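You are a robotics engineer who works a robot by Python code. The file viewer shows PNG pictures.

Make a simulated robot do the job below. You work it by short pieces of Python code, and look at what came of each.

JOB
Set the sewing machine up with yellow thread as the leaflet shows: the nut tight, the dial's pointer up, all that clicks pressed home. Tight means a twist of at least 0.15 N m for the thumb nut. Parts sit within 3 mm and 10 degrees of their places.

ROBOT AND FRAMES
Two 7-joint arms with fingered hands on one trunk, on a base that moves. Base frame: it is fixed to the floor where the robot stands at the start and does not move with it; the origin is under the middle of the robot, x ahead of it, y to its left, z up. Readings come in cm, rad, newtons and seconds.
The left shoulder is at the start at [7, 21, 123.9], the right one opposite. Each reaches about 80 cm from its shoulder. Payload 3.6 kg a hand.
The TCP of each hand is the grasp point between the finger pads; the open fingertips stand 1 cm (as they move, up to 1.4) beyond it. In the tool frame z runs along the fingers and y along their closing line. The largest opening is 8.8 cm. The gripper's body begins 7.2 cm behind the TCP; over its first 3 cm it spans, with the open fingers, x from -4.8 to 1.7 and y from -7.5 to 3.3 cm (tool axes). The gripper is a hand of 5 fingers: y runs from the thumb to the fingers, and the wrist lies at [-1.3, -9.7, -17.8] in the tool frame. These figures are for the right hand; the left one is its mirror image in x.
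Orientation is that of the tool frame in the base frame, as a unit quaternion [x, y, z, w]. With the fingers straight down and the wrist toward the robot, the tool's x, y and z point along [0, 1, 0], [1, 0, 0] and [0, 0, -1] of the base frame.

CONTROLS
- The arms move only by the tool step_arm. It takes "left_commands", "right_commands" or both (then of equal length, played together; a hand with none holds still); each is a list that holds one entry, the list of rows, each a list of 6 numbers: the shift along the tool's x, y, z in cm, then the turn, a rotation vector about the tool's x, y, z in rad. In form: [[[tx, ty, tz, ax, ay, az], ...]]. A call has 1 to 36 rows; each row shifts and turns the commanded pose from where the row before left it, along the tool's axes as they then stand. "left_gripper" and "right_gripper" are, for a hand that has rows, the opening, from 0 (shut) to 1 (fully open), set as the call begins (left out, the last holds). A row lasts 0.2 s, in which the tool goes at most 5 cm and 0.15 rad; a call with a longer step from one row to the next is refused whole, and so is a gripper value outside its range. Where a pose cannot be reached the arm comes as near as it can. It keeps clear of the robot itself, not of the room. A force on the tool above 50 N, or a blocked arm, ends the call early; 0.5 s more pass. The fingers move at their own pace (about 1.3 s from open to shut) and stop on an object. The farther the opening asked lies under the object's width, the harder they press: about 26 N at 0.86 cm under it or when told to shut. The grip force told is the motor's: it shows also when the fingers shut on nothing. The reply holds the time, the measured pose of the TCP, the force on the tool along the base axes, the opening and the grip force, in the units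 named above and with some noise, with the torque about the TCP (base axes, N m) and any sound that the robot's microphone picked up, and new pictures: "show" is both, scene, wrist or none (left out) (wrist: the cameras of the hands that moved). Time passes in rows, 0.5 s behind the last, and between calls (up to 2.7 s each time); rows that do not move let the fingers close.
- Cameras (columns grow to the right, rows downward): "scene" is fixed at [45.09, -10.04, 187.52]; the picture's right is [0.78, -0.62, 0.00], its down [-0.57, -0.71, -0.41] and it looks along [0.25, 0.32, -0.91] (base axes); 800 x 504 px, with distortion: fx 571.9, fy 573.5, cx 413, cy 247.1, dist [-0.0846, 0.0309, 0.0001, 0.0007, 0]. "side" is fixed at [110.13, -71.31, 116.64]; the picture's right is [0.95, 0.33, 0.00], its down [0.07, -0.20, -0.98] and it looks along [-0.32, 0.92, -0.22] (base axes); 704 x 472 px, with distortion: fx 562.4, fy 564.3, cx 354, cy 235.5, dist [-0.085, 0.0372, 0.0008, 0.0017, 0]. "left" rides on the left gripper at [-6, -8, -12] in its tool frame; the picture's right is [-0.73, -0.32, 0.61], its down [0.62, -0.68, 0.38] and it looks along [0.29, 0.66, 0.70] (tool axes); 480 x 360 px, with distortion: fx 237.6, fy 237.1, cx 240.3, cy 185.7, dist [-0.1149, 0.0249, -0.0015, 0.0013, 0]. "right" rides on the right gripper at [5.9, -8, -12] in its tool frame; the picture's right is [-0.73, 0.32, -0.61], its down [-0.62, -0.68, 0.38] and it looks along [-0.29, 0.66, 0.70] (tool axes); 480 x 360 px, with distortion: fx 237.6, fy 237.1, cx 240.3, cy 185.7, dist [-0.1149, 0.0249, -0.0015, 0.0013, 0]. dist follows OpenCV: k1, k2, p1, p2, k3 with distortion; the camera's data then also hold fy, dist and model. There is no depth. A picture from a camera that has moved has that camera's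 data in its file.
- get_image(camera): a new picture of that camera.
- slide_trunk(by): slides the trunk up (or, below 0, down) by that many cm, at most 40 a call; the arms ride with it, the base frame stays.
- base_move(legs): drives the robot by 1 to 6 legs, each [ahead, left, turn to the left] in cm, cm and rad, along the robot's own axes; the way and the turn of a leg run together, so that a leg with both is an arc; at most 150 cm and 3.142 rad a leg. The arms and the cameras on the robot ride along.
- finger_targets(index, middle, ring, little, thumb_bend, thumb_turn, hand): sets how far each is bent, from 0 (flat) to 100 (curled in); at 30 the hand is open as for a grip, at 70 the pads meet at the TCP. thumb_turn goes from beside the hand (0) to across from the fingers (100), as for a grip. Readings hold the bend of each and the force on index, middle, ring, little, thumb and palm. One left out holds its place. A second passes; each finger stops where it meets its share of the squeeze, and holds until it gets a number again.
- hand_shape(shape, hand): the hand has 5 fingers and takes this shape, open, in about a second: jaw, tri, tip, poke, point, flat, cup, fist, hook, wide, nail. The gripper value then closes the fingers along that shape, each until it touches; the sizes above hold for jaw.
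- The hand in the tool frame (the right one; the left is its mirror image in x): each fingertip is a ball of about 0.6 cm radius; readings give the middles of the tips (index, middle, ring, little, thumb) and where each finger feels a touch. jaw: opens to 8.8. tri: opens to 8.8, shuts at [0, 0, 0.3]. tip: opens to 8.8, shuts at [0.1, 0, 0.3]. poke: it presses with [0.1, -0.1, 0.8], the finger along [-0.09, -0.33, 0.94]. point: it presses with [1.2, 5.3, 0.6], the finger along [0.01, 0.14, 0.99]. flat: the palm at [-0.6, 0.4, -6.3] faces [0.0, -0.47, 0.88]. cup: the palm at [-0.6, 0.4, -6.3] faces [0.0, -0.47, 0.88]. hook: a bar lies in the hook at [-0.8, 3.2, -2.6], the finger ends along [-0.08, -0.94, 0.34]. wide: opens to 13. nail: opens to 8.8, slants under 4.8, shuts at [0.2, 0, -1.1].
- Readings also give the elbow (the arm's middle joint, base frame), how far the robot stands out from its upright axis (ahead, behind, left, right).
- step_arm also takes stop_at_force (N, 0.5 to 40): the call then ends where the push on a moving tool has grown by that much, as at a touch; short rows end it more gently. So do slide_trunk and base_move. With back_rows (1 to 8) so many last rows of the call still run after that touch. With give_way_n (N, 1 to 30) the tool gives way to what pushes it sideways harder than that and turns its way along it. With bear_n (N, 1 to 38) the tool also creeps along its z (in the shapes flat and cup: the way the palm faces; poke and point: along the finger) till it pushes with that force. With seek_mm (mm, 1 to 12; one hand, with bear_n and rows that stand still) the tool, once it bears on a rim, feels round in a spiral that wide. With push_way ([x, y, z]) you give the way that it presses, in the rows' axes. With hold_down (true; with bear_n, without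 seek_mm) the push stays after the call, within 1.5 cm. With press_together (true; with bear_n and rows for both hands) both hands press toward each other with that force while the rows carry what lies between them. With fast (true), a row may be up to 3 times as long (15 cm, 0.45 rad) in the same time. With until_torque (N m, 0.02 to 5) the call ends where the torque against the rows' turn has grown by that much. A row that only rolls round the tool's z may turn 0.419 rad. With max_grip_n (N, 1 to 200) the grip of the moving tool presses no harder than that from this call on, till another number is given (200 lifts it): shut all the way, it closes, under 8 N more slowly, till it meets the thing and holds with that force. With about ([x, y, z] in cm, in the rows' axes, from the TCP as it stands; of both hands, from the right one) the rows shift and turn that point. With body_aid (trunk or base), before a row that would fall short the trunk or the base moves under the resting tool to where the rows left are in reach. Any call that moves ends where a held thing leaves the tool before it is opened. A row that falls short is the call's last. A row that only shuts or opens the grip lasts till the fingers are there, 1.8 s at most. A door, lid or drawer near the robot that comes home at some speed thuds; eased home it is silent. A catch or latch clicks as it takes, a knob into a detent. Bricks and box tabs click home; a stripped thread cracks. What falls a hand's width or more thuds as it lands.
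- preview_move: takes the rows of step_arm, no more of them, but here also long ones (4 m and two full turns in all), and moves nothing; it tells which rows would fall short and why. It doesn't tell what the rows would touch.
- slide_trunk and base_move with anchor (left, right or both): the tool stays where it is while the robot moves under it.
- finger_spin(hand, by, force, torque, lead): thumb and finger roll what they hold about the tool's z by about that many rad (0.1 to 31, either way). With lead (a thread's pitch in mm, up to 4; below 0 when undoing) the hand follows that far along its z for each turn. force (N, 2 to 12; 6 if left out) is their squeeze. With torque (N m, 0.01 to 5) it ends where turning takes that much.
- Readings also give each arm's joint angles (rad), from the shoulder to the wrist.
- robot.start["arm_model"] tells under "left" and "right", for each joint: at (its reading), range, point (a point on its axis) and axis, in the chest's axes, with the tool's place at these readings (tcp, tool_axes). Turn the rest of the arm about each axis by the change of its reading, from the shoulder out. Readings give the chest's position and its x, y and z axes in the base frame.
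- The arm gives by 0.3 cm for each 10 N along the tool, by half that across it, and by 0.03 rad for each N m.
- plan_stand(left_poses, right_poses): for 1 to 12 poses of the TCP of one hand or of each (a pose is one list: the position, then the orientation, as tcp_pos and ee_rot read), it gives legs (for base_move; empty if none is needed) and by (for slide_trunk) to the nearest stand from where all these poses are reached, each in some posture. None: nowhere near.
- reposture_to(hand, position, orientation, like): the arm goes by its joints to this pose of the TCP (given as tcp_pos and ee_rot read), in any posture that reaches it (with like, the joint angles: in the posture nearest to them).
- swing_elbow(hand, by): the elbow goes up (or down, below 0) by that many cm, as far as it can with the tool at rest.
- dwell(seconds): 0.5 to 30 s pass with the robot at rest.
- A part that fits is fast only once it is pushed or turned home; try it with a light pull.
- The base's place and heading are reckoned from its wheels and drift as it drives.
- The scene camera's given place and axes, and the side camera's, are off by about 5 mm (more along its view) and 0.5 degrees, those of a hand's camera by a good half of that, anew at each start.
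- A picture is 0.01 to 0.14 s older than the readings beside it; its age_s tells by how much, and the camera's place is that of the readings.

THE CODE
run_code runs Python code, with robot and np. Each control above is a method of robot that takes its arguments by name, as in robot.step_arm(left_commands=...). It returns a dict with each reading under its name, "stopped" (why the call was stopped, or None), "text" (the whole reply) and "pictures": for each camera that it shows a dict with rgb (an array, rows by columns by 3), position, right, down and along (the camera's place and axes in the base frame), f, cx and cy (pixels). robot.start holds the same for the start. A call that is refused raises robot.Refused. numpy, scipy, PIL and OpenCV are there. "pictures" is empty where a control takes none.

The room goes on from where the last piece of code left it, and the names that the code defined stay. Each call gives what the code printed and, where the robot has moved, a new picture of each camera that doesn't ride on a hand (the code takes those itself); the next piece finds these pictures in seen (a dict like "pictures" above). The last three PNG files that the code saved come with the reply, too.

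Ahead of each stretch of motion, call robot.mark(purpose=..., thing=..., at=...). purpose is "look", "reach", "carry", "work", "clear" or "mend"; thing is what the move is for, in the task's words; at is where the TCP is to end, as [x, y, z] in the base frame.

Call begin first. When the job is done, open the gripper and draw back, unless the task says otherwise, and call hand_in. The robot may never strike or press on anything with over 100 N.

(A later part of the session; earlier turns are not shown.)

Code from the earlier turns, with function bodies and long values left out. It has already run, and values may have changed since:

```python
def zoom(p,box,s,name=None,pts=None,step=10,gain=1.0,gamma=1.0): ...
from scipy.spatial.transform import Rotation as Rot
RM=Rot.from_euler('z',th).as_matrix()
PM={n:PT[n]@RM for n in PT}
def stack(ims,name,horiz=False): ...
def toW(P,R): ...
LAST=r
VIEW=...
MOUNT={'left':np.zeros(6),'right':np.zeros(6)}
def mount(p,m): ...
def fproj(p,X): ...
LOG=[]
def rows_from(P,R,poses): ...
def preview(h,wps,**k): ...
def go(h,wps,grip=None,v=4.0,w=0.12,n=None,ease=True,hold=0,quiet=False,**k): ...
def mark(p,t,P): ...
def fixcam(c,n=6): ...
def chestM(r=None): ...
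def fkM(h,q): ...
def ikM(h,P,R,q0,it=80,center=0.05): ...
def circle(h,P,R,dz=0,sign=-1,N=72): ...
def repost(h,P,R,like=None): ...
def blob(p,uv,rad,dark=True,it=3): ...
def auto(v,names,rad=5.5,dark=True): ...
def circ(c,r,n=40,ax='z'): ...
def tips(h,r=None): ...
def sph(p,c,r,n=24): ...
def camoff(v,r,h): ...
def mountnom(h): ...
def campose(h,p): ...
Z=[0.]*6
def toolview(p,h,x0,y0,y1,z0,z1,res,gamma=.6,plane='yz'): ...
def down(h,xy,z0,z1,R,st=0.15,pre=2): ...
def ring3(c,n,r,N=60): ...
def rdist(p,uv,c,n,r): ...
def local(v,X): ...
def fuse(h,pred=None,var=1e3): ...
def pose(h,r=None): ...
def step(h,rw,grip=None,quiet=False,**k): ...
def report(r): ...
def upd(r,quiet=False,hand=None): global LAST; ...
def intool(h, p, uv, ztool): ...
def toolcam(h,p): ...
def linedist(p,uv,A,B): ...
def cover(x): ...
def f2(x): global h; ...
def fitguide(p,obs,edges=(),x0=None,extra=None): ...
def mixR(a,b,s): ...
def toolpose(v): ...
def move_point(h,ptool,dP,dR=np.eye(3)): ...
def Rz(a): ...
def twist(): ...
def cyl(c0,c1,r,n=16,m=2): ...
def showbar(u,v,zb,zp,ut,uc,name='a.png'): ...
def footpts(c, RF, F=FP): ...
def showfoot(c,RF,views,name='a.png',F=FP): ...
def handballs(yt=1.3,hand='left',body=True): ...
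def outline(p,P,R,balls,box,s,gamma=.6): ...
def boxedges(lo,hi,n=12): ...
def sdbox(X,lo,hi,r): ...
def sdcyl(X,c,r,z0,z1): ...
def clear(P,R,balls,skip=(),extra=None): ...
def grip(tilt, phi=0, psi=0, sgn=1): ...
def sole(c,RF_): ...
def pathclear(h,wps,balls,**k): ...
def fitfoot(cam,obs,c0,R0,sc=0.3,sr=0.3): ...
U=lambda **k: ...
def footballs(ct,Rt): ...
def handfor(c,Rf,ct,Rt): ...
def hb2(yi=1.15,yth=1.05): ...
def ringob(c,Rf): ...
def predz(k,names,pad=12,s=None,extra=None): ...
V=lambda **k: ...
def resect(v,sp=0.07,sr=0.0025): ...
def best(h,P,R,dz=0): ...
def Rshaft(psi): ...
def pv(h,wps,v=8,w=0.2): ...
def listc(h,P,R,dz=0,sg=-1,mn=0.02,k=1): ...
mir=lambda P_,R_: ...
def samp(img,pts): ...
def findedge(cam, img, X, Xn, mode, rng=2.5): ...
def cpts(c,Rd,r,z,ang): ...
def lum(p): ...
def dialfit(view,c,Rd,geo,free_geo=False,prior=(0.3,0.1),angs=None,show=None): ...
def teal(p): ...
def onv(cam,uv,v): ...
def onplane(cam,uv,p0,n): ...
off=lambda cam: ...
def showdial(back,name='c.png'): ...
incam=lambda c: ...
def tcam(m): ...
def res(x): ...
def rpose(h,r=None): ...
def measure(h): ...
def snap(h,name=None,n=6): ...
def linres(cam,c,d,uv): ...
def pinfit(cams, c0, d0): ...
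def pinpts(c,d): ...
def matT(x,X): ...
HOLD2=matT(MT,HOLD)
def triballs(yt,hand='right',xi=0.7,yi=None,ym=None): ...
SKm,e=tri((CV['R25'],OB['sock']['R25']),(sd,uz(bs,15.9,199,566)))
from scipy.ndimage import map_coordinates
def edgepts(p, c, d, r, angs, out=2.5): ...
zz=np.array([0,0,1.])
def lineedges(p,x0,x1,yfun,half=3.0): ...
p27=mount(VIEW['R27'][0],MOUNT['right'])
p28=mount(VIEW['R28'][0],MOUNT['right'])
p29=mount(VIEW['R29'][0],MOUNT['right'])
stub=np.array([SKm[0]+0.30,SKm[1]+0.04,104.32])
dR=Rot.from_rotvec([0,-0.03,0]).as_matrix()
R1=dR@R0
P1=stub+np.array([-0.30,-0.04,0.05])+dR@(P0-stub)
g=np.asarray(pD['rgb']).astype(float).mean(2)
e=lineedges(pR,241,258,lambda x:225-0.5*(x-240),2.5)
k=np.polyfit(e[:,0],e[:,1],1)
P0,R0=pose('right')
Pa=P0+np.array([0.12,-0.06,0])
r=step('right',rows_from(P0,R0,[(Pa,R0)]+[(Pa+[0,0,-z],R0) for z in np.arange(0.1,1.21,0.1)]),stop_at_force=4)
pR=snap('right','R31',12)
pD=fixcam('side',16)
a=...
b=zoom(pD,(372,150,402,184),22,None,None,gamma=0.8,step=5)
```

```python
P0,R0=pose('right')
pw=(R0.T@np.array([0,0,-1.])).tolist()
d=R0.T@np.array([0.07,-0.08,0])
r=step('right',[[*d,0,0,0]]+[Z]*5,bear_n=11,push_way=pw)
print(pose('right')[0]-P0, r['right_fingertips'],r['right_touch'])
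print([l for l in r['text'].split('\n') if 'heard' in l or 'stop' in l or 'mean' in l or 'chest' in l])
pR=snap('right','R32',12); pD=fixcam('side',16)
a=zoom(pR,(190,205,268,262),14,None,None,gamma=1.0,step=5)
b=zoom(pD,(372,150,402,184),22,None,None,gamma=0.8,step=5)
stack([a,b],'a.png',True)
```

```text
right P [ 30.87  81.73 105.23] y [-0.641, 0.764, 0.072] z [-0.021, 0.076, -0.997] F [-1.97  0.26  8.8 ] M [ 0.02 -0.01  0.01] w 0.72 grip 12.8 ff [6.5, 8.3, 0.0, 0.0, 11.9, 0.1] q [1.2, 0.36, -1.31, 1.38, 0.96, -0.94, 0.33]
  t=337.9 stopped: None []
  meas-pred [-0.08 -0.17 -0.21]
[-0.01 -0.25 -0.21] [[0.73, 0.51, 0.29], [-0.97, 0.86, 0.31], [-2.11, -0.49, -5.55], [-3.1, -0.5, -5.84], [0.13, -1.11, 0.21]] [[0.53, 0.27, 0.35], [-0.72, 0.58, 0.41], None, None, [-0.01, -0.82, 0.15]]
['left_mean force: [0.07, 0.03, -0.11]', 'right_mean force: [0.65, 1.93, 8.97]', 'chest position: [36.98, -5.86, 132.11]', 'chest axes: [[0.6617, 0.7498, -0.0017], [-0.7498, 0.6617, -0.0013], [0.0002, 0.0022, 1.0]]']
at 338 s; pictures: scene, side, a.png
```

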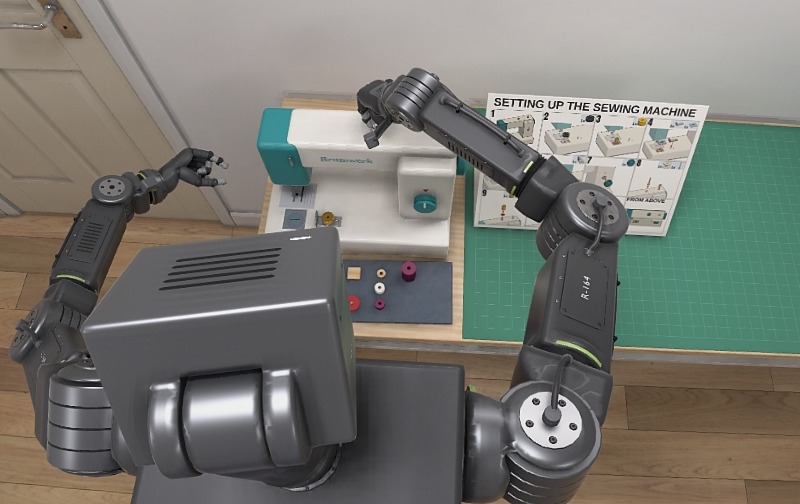

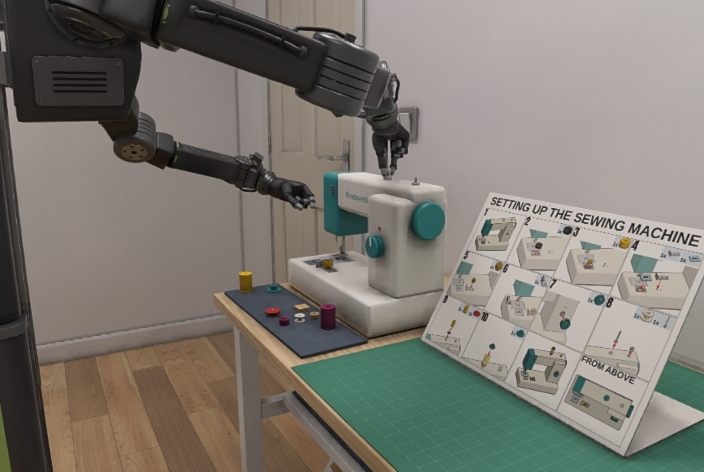

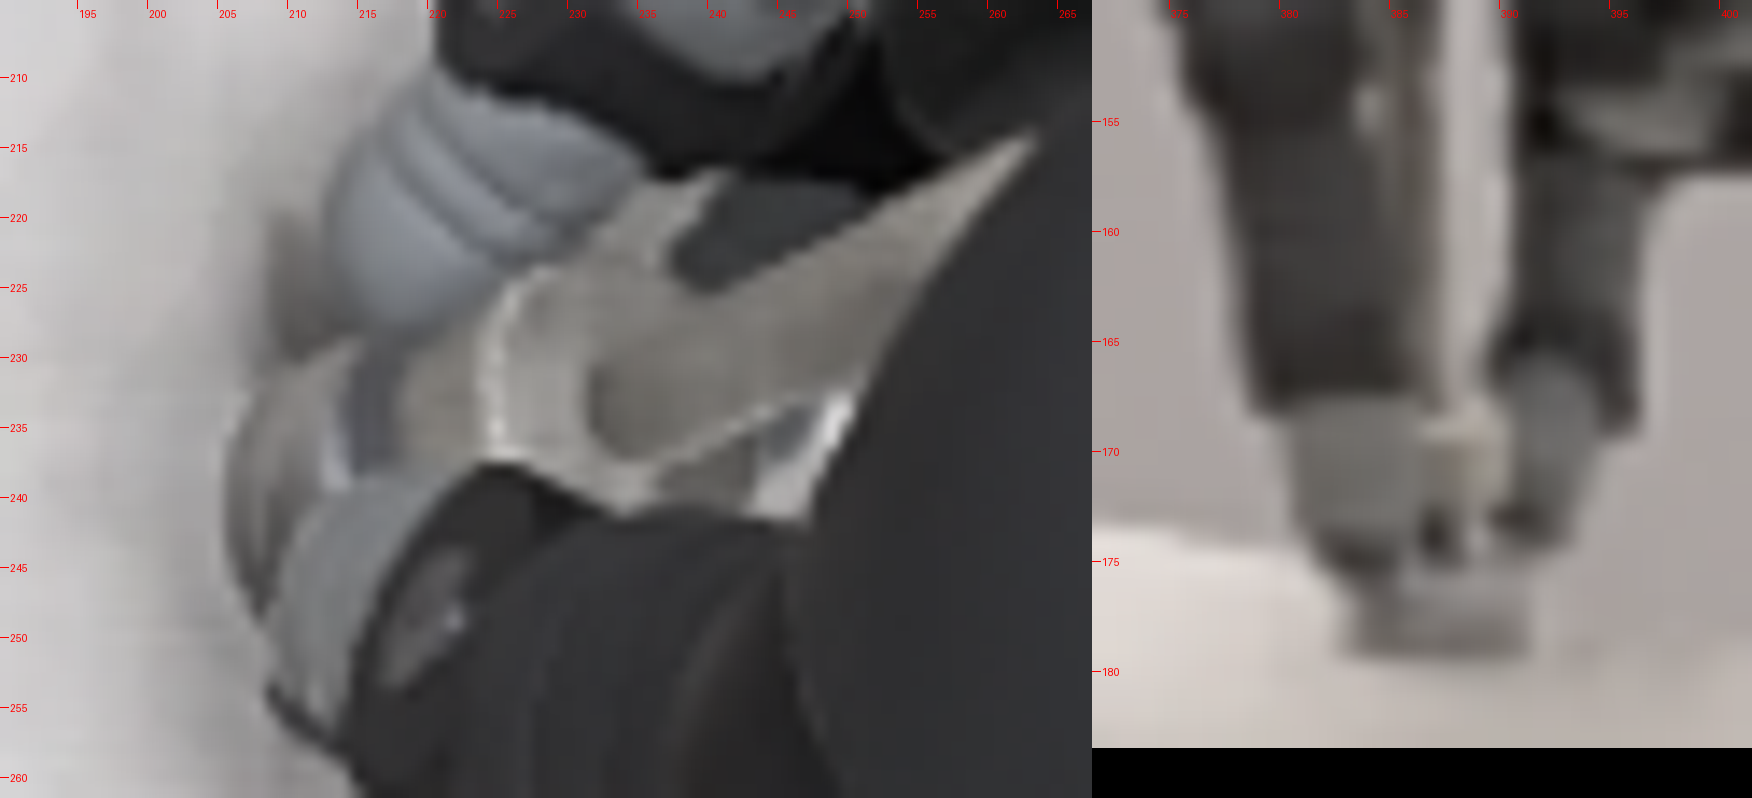

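```python
for i,l in enumerate(LOG):
    t=l.get('text','')
    if 'heard' in t:
        for j in range(i-2,min(i+3,len(LOG))):
            m=LOG[j]; 
            print(j,m.get('clock'),'L',np.round(RM.T@np.array(m['left_tcp_pos']),2),m['left_wrist_force'],'R',np.round(RM.T@np.array(m['right_tcp_pos']),2),m['right_wrist_force'],str(m.get('stopped'))[:30],[x for x in m['text'].split('\n') if 'heard' in x])
        print()
print([k for k in VIEW])
pD=fixcam('side',24); pS=fixcam('scene',24)
a=zoom(pD,(425,305,575,405),12,'a.png',None)
b=zoom(pS,(470,185,680,240),9,'b.png',None)
```

```text
24 51.7 L [26.74 63.43 79.44] [-0.6, 0.7, 0.0] R [ 32.15  70.22 126.  ] [-0.9, -0.1, 0.6] None []
25 55.2 L [13.42 73.37 83.44] [0.3, 1.0, -0.5] R [ 32.1   70.21 126.  ] [-0.4, 0.2, 0.3] None []
26 58.3 L [13.51 73.53 82.5 ] [-1.7, 1.8, -0.4] R [ 31.99  70.29 125.94] [0.7, 0.1, -0.6] stopped in row 13 (left hand): ['heard: snap']
27 59.5 L [13.44 73.49 82.36] [-3.4, 1.9, 10.1] R [ 32.09  70.1  125.98] [0.0, 0.7, -0.4] None []
28 61.0 L [13.46 73.54 82.64] [0.4, 2.3, 1.0] R [ 31.97  70.18 125.93] [0.3, 1.0, -0.9] None []

69 240.3 L [11.04 80.86 85.37] [-0.4, 0.3, 0.6] R [ 32.12  70.06 120.91] [0.1, 0.0, -0.7] None []
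70 241.2 L [11.59 80.97 84.98] [-0.5, 0.7, -0.3] R [ 32.12  70.06 120.92] [1.3, -0.1, -0.8] None []
71 243.8 L [12.29 81.03 84.99] [-0.7, 0.4, -1.2] R [ 32.12  70.07 120.91] [0.9, -0.4, -0.4] stopped in row 10 (left hand): ['heard: snap']
72 245.4 L [12.66 81.02 84.93] [-2.7, 1.5, -3.1] R [ 32.01  70.16 120.85] [-0.7, 0.2, 0.0] None []
73 246.7 L [12.31 80.92 85.06] [1.8, -2.9, -5.8] R [ 32.15  70.23 120.84] [-0.6, -0.2, 0.2] None []

81 266.7 L [ 0.89 76.95 94.04] [-0.5, -1.2, 0.0] R [37.67 69.6  91.8 ] [-0.8, 0.2, 0.1] None []
82 268.3 L [ 0.91 76.95 94.05] [0.9, 0.7, 0.4] R [40.3  71.65 92.34] [-0.5, -0.1, 0.5] None []
83 271.4 L [ 0.93 76.96 94.05] [0.8, 0.2, 0.1] R [40.37 73.27 92.24] [0.2, -0.6, 1.2] stopped in row 13 (right hand) ['heard: snap']
84 272.6 L [ 0.98 76.74 94.13] [-0.8, -0.2, 0.0] R [40.18 73.57 92.18] [-5.0, -7.0, 1.9] None []
85 273.6 L [ 0.77 76.97 94.03] [-0.5, 0.2, -0.6] R [40.23 73.41 92.24] [0.7, -0.5, -0.5] None []

['S', 'D', 'L', 'R', 'L1', 'R1', 'L2', 'L3', 'L5', 'L9', 'L14', 'L17', 'L20', 'L23', 'L24', 'L26', 'L29', 'L30', 'L31', 'L32', 'L33', 'L34', 'L35', 'L36', 'L37', 'L38', 'L39', 'L40', 'L41', 'L42', 'L43', 'L44', 'L45', 'L46', 'R2', 'R3', 'R4', 'R5', 'R6', 'R7', 'R8', 'R9', 'R10', 'R11', 'R12', 'R13', 'R14', 'R15', 'R16', 'R17', 'R18', 'R19', 'R20', 'R21', 'R22', 'R23', 'R24', 'R25', 'R26', 'R27', 'R28', 'R29', 'R30', 'R31', 'R32']
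at 338 s; pictures: a.png, b.png
```

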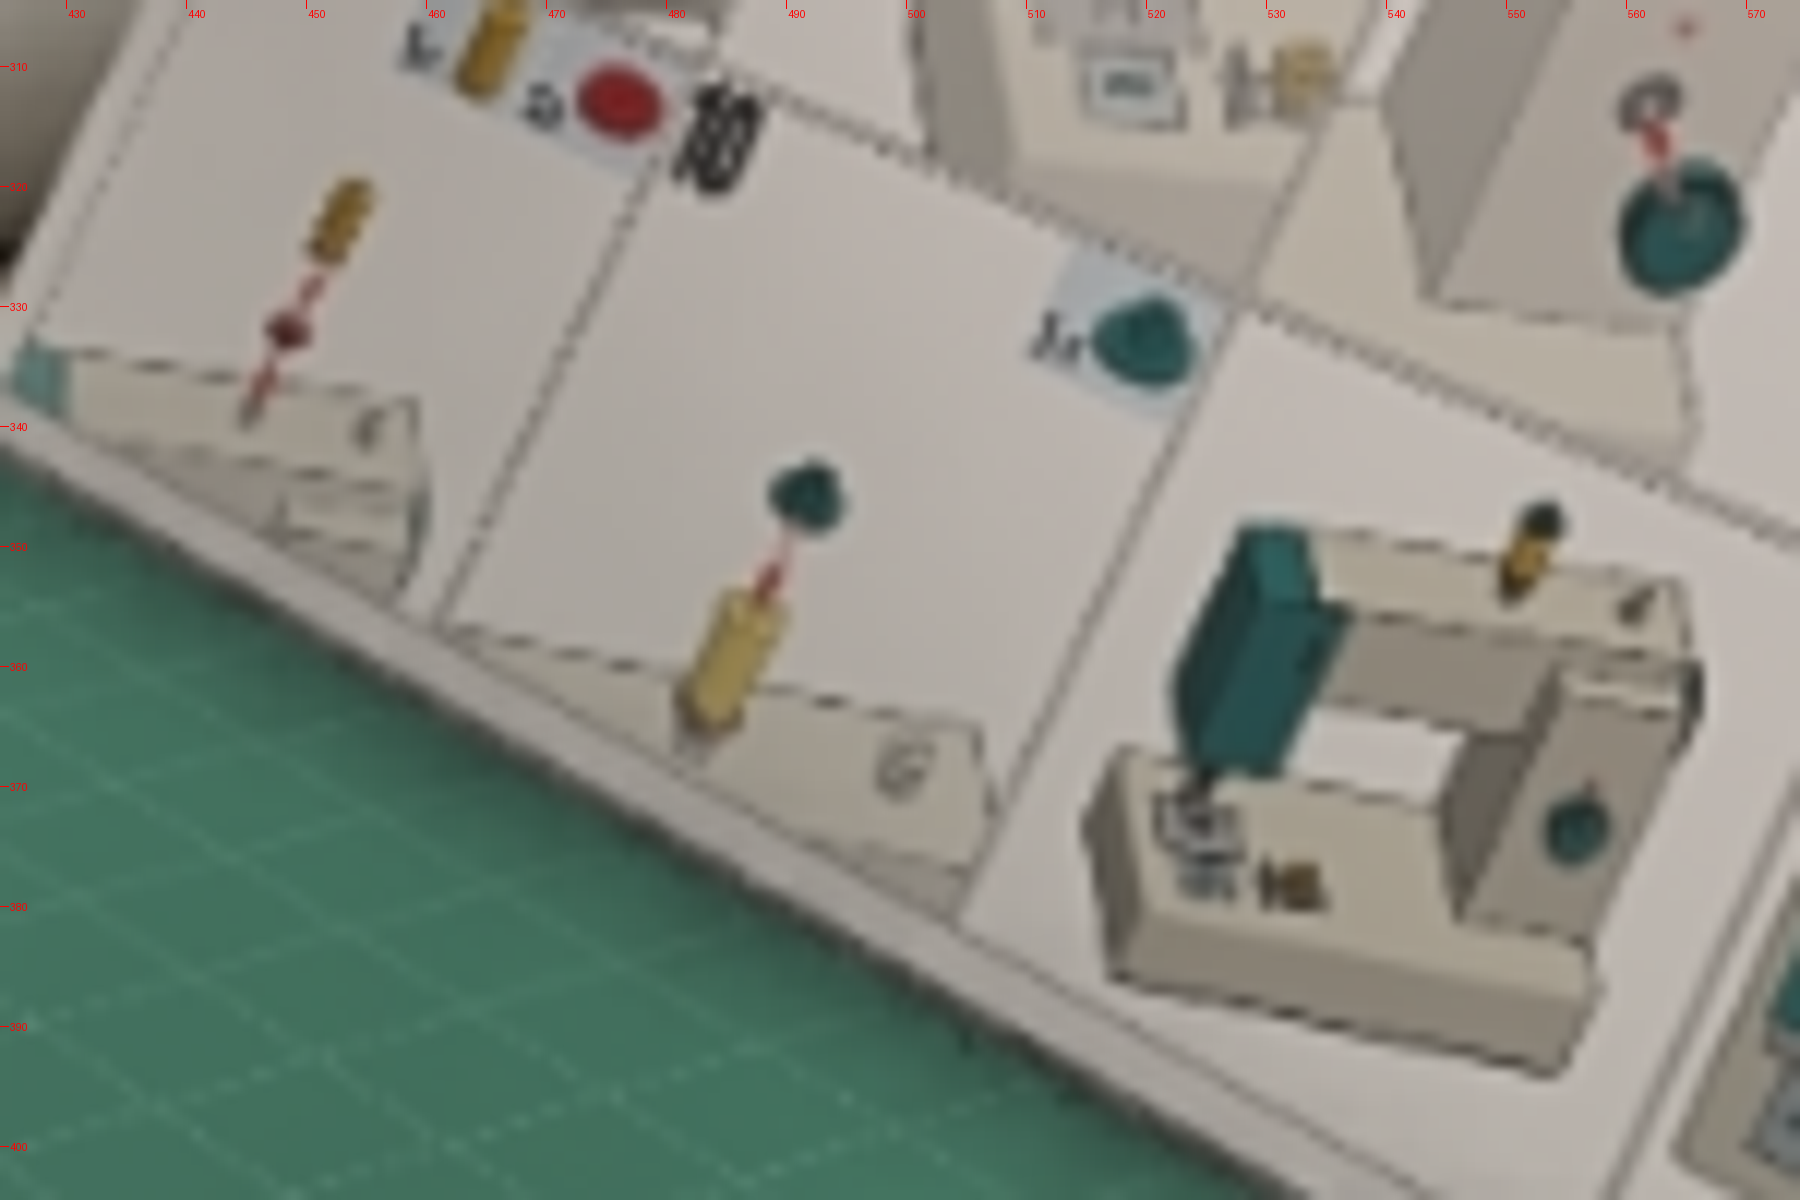

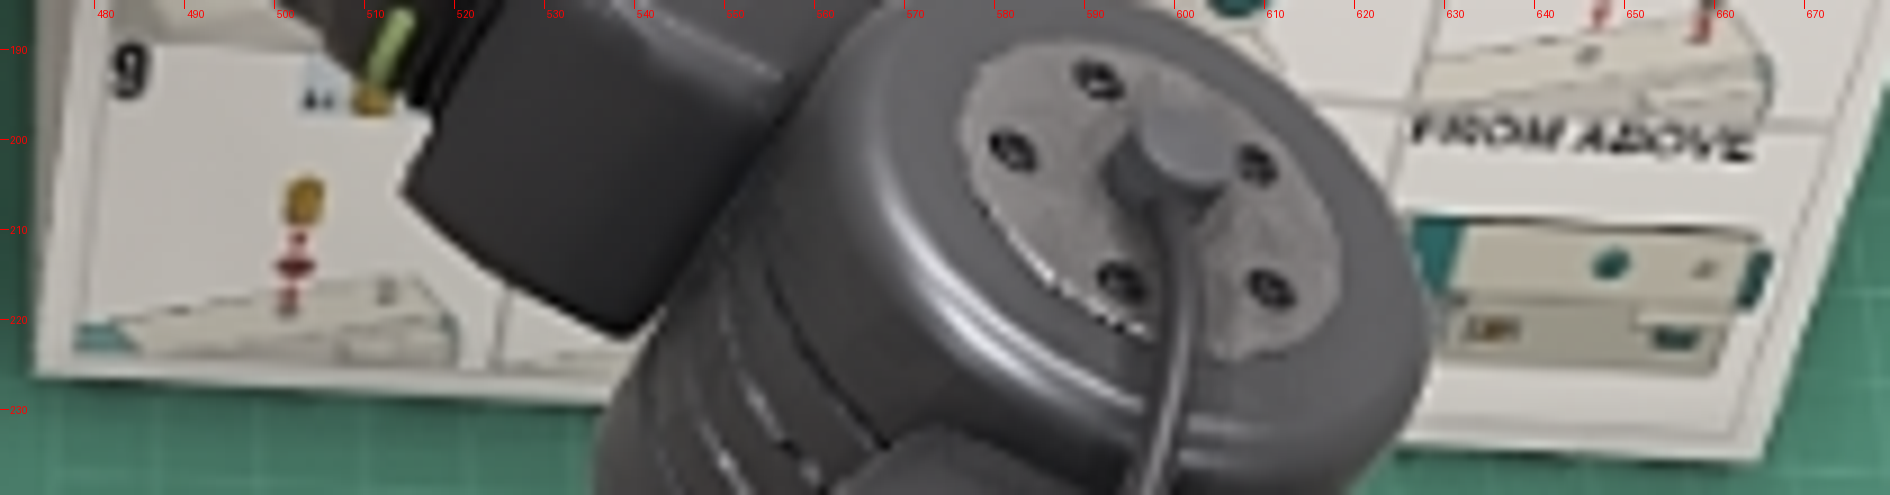

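```python
a=zoom(pD,(440,235,560,320),8,None,None)
b=zoom(pD,(590,300,675,365),10,None,None)
stack([a,b],'a.png',True)
p25=mount(VIEW['R25'][0],MOUNT['right'])
g=np.asarray(p25['rgb']).astype(float).mean(2)
im=np.clip((g-50)/(190-50),0,1)*255
a=zoom(np.dstack([im]*3),(186,228,220,262),24,None,None,step=5)
ims=[a]
for n in ['R21','R22']:
    p=mount(VIEW[n][0],MOUNT['right']); u=fproj(p,PM['HOLD2'] if 'HOLD2' in PM else HOLD2); u=u.astype(int)
    ims.append(zoom(p,(u[0]-15,u[1]-30,u[0]+25,u[1]+20),14,None,None,step=5))
stack(ims,'b.png',True)
```

```text
at 338 s; pictures: a.png, b.png
```

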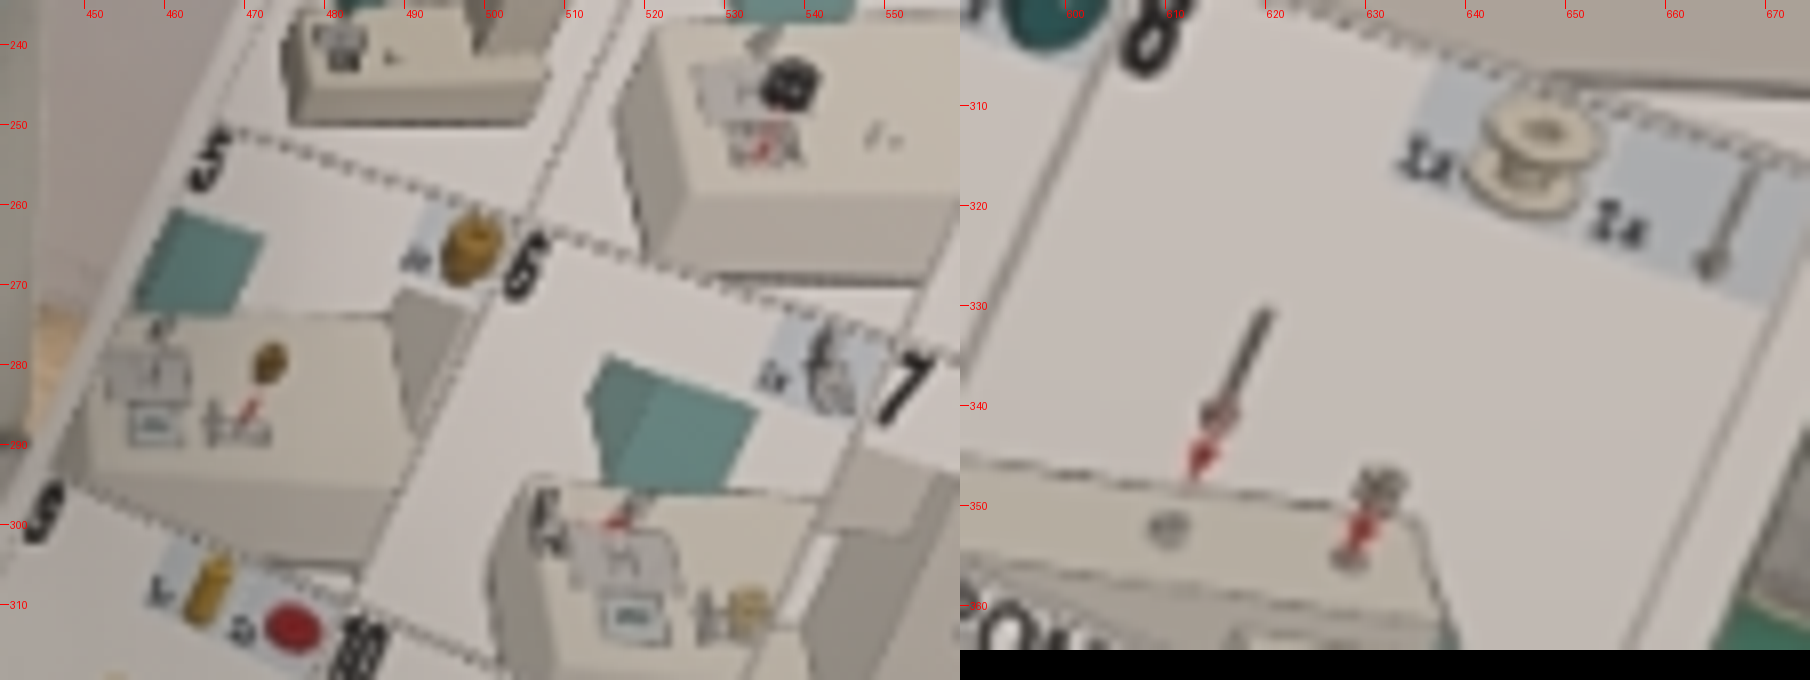

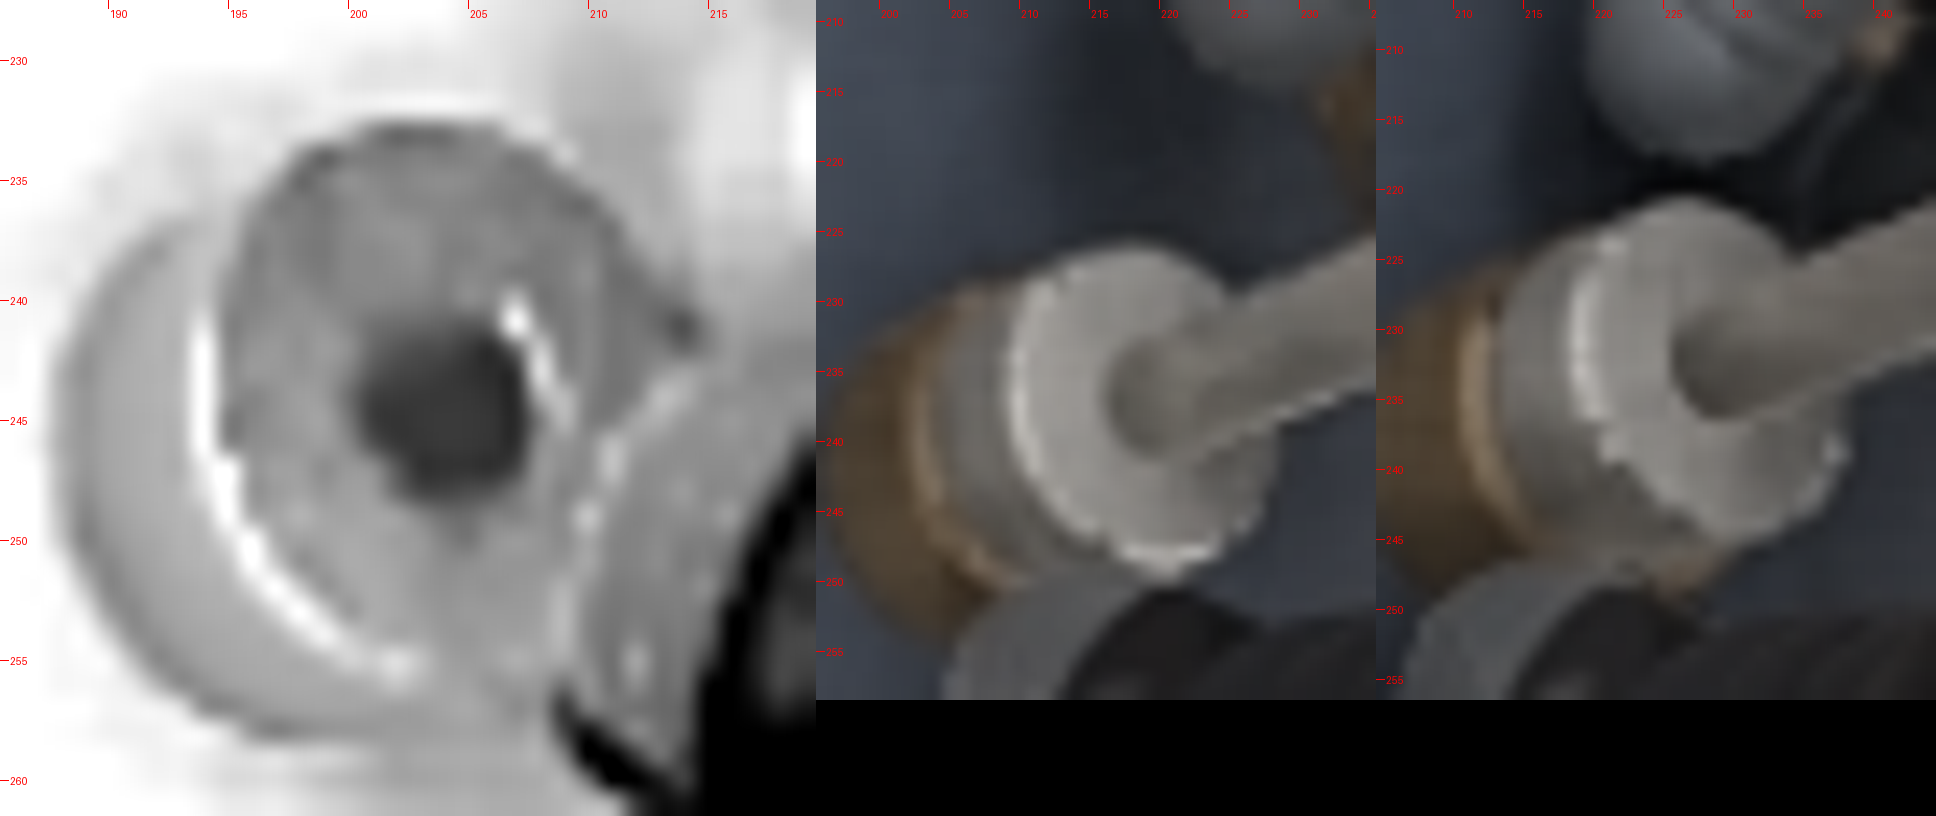

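```python
std=('clock','left_','right_','trunk','robot x','stands','chest','left joints','right joints')
for j in range(34,62):
    m=LOG[j]
    print(j,m.get('clock'),'L',np.round(RM.T@np.array(m['left_tcp_pos']),2),m['left_wrist_force'],m.get('left_shape'),m.get('left_width'),[x[:230] for x in m['text'].split('\n') if not x.startswith(std)])
```

```text
34 73.5 L [42.94 60.71 76.48] [1.5, 0.0, 3.1] nail 1.7 []
35 74.8 L [43.01 60.58 78.38] [-0.8, 0.3, -1.0] nail 1.56 []
36 79.5 L [19.6  73.07 86.46] [-0.2, -0.1, 0.2] nail 1.59 []
37 81.7 L [20.06 73.2  84.39] [-0.2, 0.6, -0.2] nail 1.59 []
38 85.7 L [20.08 73.26 82.76] [-0.8, 0.1, -0.1] nail 1.63 ["stopped in row 17 (left hand): the force on the tool changed by as much as was asked; the commanded pose now lies on the row's line, as far along as the tool got"]
39 87.3 L [20.22 73.23 82.74] [0.2, -1.1, 3.5] nail 3.03 []
40 90.2 L [13.36 57.52 85.64] [0.6, 0.6, -0.5] nail 2.98 []
41 91.1 L [13.35 57.51 85.65] [-0.4, 0.8, 0.1] tip 7.58 []
42 92.8 L [12.56 56.39 80.84] [0.1, 0.0, 0.0] tip 3.82 []
43 94.5 L [12.53 56.44 78.44] [-0.3, 0.0, 0.4] tip 3.82 []
44 96.0 L [12.53 56.45 78.42] [0.4, 0.2, 0.2] tip 2.03 []
45 97.2 L [12.78 56.5  80.28] [0.1, 0.3, -1.2] tip 1.96 []
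46 99.9 L [20.94 72.97 87.34] [-0.7, 0.2, 0.0] tip 1.96 []
47 104.1 L [20.76 73.14 85.08] [0.4, 0.6, 0.9] tip 1.95 []
48 105.0 L [20.77 73.15 85.03] [-0.6, -0.7, 2.1] tip 1.97 []
49 144.9 L [20.76 73.19 84.87] [-0.2, 0.6, -0.2] tip 2.79 ['fingers rolled: 11.956', 'strokes: 20']
50 207.1 L [20.74 73.38 84.91] [0.1, -0.6, -0.2] tip 2.53 ['fingers rolled: 13.561', 'strokes: 22', 'stopped: the twist at the wrist rose to the torque asked for']
51 209.0 L [20.65 73.11 84.82] [0.1, 0.4, -0.5] tip 3.49 []
52 210.7 L [20.69 73.1  84.98] [3.3, 1.9, 0.3] tip 1.47 []
53 214.3 L [20.68 73.13 84.97] [1.2, 3.7, 0.9] tip 1.43 []
54 215.3 L [20.66 73.13 84.98] [1.4, 3.8, -0.3] tip 1.43 []
55 215.8 L [20.68 73.13 84.98] [1.2, 2.8, 0.1] tip 1.42 []
56 216.3 L [20.71 73.11 84.98] [2.0, 3.0, 0.1] tip 1.43 []
57 216.8 L [20.72 73.1  84.98] [2.5, 0.6, 0.0] tip 1.43 []
58 217.7 L [20.68 73.13 84.86] [0.8, -0.7, -0.1] tip 1.95 []
59 219.9 L [17.87 64.48 87.93] [0.3, -0.1, -0.2] tip 3.57 []
60 221.1 L [17.69 64.48 83.  ] [-0.4, 0.1, -0.5] tip 3.57 []
61 222.8 L [17.83 65.06 78.66] [0.9, -0.5, 0.4] tip 2.35 []
at 338 s; pictures: none, as the robot has not moved
```

```python
def pinlook(name):
    pR=snap('right',name,12); pD=fixcam('side',16)
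    a=zoom(pR,(195,200,273,257),14,None,None,gamma=1.0,step=5)
    b=zoom(pD,(369,136,405,184),17,None,None,gamma=0.8,step=5)
    stack([a,b],'a.png',True)
    return pR,pD
def extra(r): print([l for l in r['text'].split('\n') if any(k in l for k in ('heard','stop','right_mean','right_touch','right_fingertips','went','rolled'))])
P0,R0=pose('right')
pw=(R0.T@np.array([0,0,-1.])).tolist()
d=R0.T@np.array([-0.02,0.13,0])
r=step('right',[[*d,0,0,0]]*2+[Z]*4,bear_n=16,push_way=pw)
print(pose('right')[0]-P0); extra(r)
pR,pD=pinlook('R33')
```

```text
right P [ 30.88  81.99 105.08] y [-0.64, 0.765, 0.074] z [-0.023, 0.077, -0.997] F [-1.47 -3.17 15.4 ] M [ 0.02 -0.02 -0.01] w 0.78 grip 13.2 ff [9.1, 14.0, 0.0, 0.0, 15.2, 0.0] q [1.2, 0.35, -1.31, 1.36, 0.96, -0.93, 0.32]
  t=339.3 stopped: None []
  meas-pred [ 0.04 -0.   -0.15]
[ 0.    0.26 -0.15]
['right_mean force: [-2.62, -1.59, 15.13]', 'right_fingertips: [[0.73, 0.51, 0.29], [-0.7, 0.79, 0.29], [-2.11, -0.49, -5.55], [-3.1, -0.5, -5.84], [0.09, -1.27, 0.29]]', 'right_touch: [[0.47, 0.28, 0.25], [-0.59, 0.4, 0.48], -, -, [0.14, -0.85, 0.21]]']
at 339 s; pictures: scene, side, a.png
```

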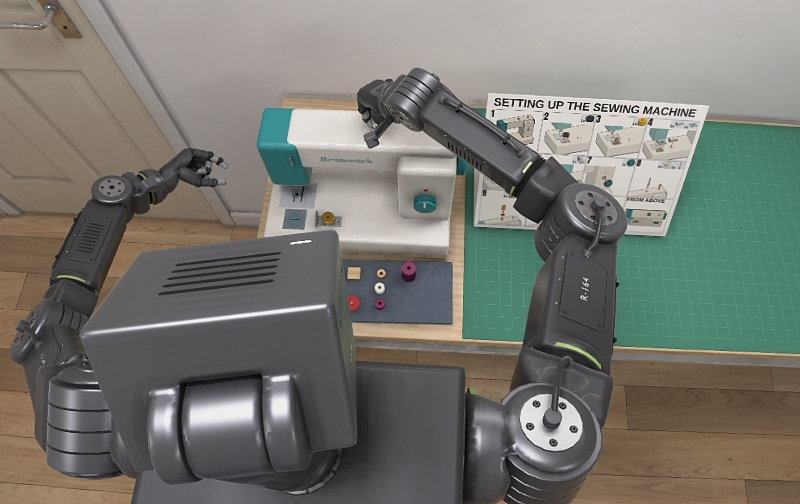

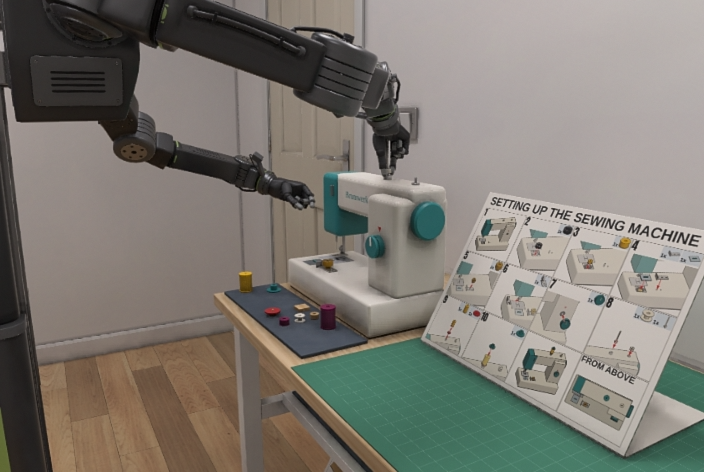

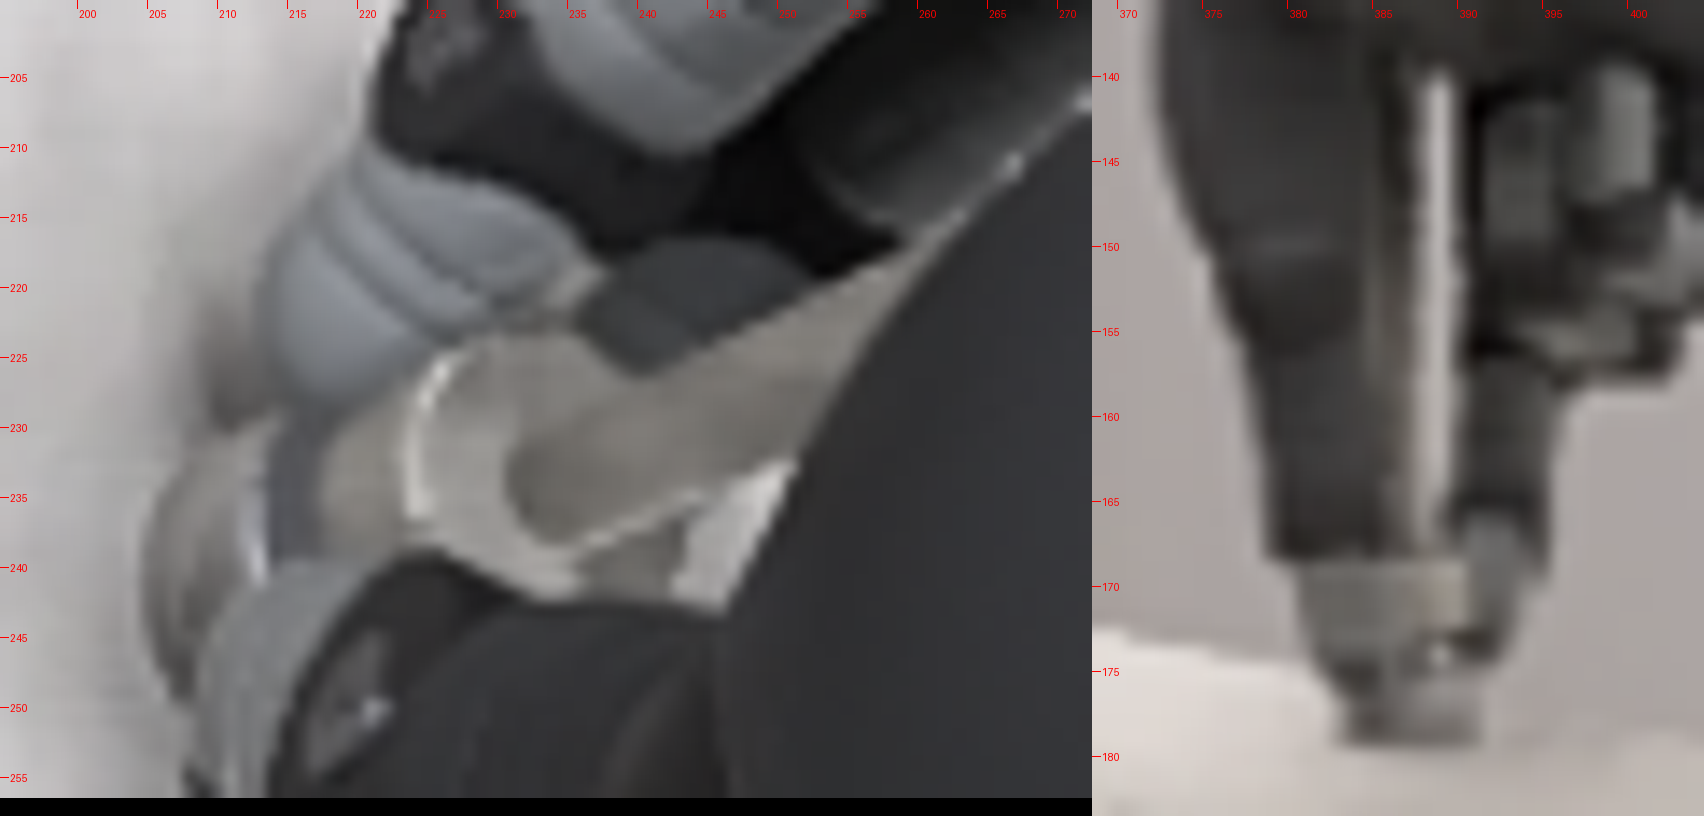

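```python
P0,R0=pose('right')
piv=np.array([SKm[0],SKm[1],105.1])
ax=np.cross(np.array([0.015,-0.06,1.0]),zz)
dR=Rot.from_rotvec(ax).as_matrix()
R1=dR@R0; P1=piv+dR@(P0-piv)+np.array([0,-0.12,0.4])
print(P1-P0,R1[:,2])
mark('mend','spool pin',P1)
pw=(R0.T@np.array([0,0,-1.])).tolist()
r=step('right',rows_from(P0,R0,[(P0+(P1-P0)*t,mixR(R0,R1,t)) for t in (0.33,0.66,1)])+[Z]*3,bear_n=3,push_way=pw)
print(pose('right')[0]-P0); extra(r)
pR,pD=pinlook('R34')
```

```text
[ 0.   -0.12  0.4 ] [-0.01  0.02 -1.  ]
right P [ 30.81  81.96 105.25] y [-0.64, 0.768, 0.016] z [-0.009, 0.013, -1.0] F [-0.26 -0.76  3.6 ] M [ 0.01  0.03 -0.04] w 0.77 grip 13.3 ff [7.7, 9.3, 0.0, 0.0, 11.7, 0.0] q [1.22, 0.33, -1.3, 1.32, 1.04, -0.99, 0.28]
  t=340.7 stopped: None []
  meas-pred [-0.06  0.09 -0.23]
[-0.06 -0.03  0.17]
['right_mean force: [-2.13, 0.12, 2.83]', 'right_fingertips: [[0.73, 0.51, 0.29], [-0.8, 0.78, 0.32], [-2.11, -0.49, -5.55], [-3.1, -0.5, -5.84], [0.09, -1.27, 0.29]]', 'right_touch: [[0.52, 0.34, 0.25], [-0.61, 0.67, 0.37], -, -, [0.03, -0.91, 0.19]]']
at 341 s; pictures: scene, side, a.png
```

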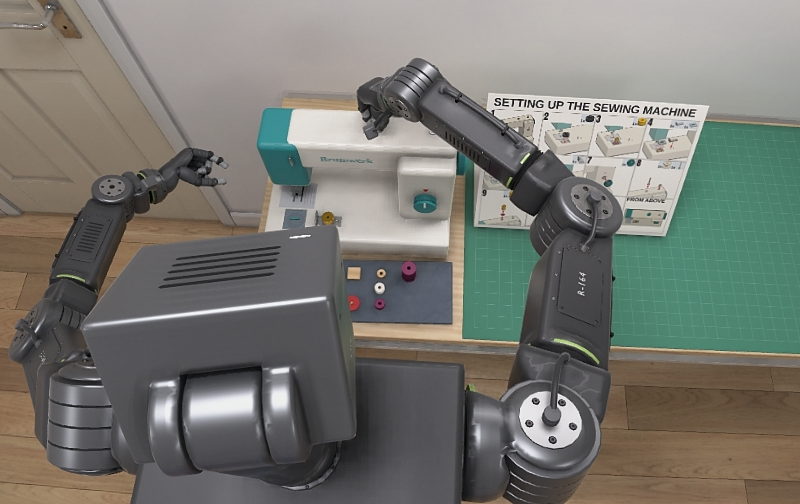

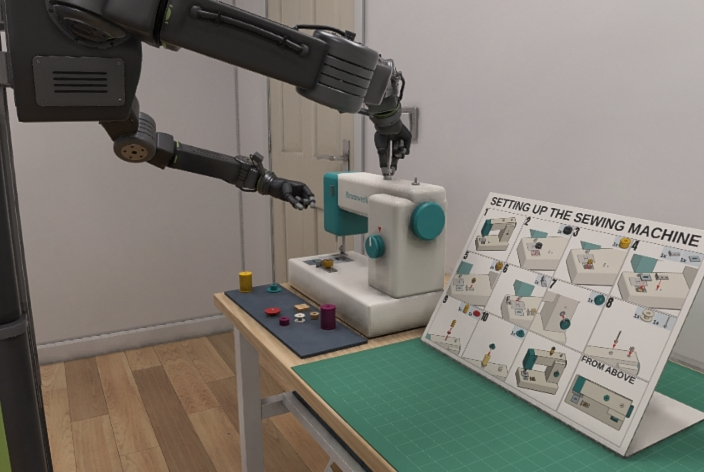

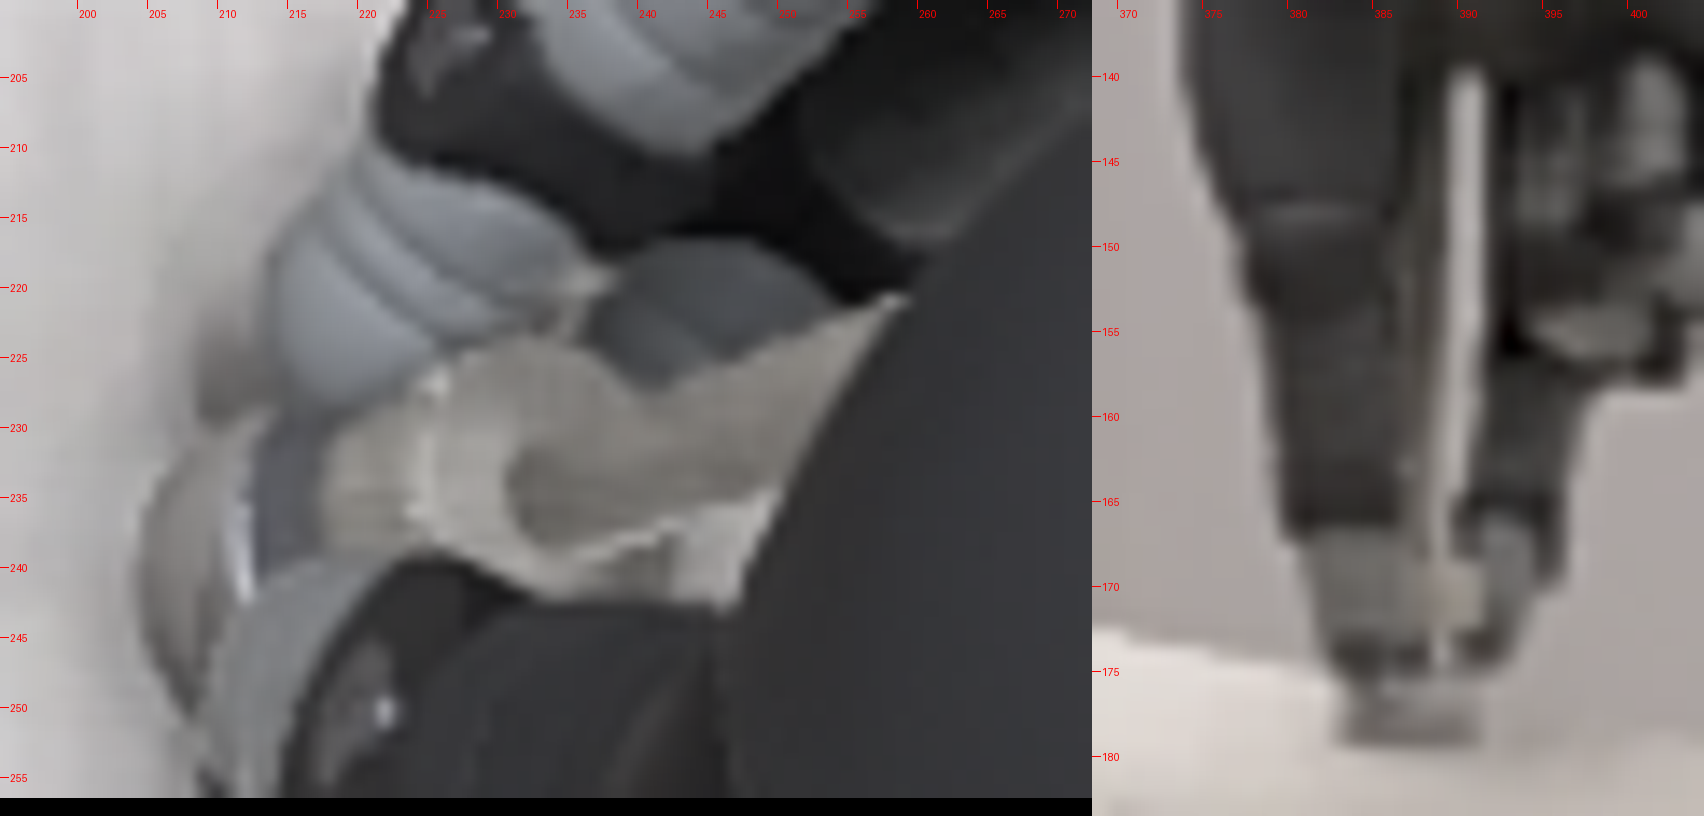

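```python
P0,R0=pose('right')
piv=np.array([SKm[0],SKm[1],105.1])
def twist_rows(P0,R0,piv,ang,n,shift=np.zeros(3)):
    ps=[]
    for k in range(1,n+1):
        dR=Rot.from_rotvec([0,0,-ang*k/n]).as_matrix()
        ps.append((piv+dR@(P0-piv)+shift*min(1,k/2),dR@R0))
    return rows_from(P0,R0,ps)
for ang in (1.6,1.9,2.4):
    rw=twist_rows(P0,R0,piv,ang,16)
    t=robot.preview_move(right_commands=[rw]); print(ang,t['text'][:600])
print([l for l in LAST['text'].split('\n') if 'allow' in l])
print(robot.start['arm_model']['right'])
```

```text
1.6 every row is in reach
right fingertips at the last pose, as now bent (base frame): [[78.3, 41.9, 104.9], [78.5, 40.3, 104.9], [77.2, 39.1, 110.7], [77.0, 38.1, 111.1], [76.5, 41.3, 105.0]]
1.9 right hand would fall short: row 16 (row 16: joint 2, 3, 6 at its end (1 is at the shoulder); short by 0.1 cm and 0.07 rad; no clear posture reaches the last pose from here; it does with the base 10.0 cm ahead and 0.0 to the left; it does with the tool turned by [0.244, 0.105, 0.0] rad about the base axes; with body_aid the robot looks for a place from which the rows are in reach)
right fingertips at the last pose, as now bent (base frame): [[78.5, 41.7, 104.9], [78.2, 40.1, 104.9], [76.6, 39.3, 110.7], [76.1, 38.4, 111.1], [76.6, 41.7, 105.0]]
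2.4 right hand would fall short: row 13, 14, 15, 16 (row 13: joint 2, 3, 6 at its end (1 is at the shoulder); short by 0.1 cm and 0.105 rad; no clear posture reaches the last pose from here; it does with the base 20.0 cm ahead and 0.0 to the left; it does with the tool turned by [0.524, -0.035, 0.0] rad about the base axes; with body_aid the robot looks for a place from which the rows are in reach)
right fingertips at the last pose, as now bent (base frame): [[78.7, 41.1, 104.9], [77.7, 39.8, 104.9], [75.9, 39.9, 110.7], [75.1, 39.4, 111.1], [77.0, 42.0, 105.0]]
["right joints allow a turn about the tool's z of: [1.745, -1.047]"]
{'at': [2.04902, 0.39148, -1.72264, 1.86506, -1.7853, 1.41162, -1.63869], 'range': [[-1.15192, 2.96706], [-0.40143, 2.56563], [-2.56563, 2.56563], [0.03491, 2.51327], [-2.86234, 2.86234], [-1.41372, 1.41372], [-3.00197, 3.00197]], 'point': [[6.74, -14.4, 0.01], [6.74, -21.19, 0.0], [14.28, -24.71, 3.93], [33.06, -30.25, 13.21], [37.08, -21.37, 13.65], [40.03, -1.86, 11.98], [43.36, -1.85, 7.6]], 'axis': [[0.0, -1.0, -0.0013], [0.462, 0.0012, -0.8869], [0.8197, -0.3822, 0.4266], [-0.4055, 0.1386, 0.9035], [0.1493, 0.9852, -0.0842], [-0.7948, 0.0689, -0.603], [0.6045, 0.0013, -0.7966]], 'slides': [False, False, False, False, False, False, False], 'tcp': [49.78, -0.57, -5.77], 'tool_axes': [[0.0, 1.0, 0.0017], [1.0, 0.0, 0.0033], [0.0033, 0.0017, -1.0]]}
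at 341 s; pictures: scene, side
```

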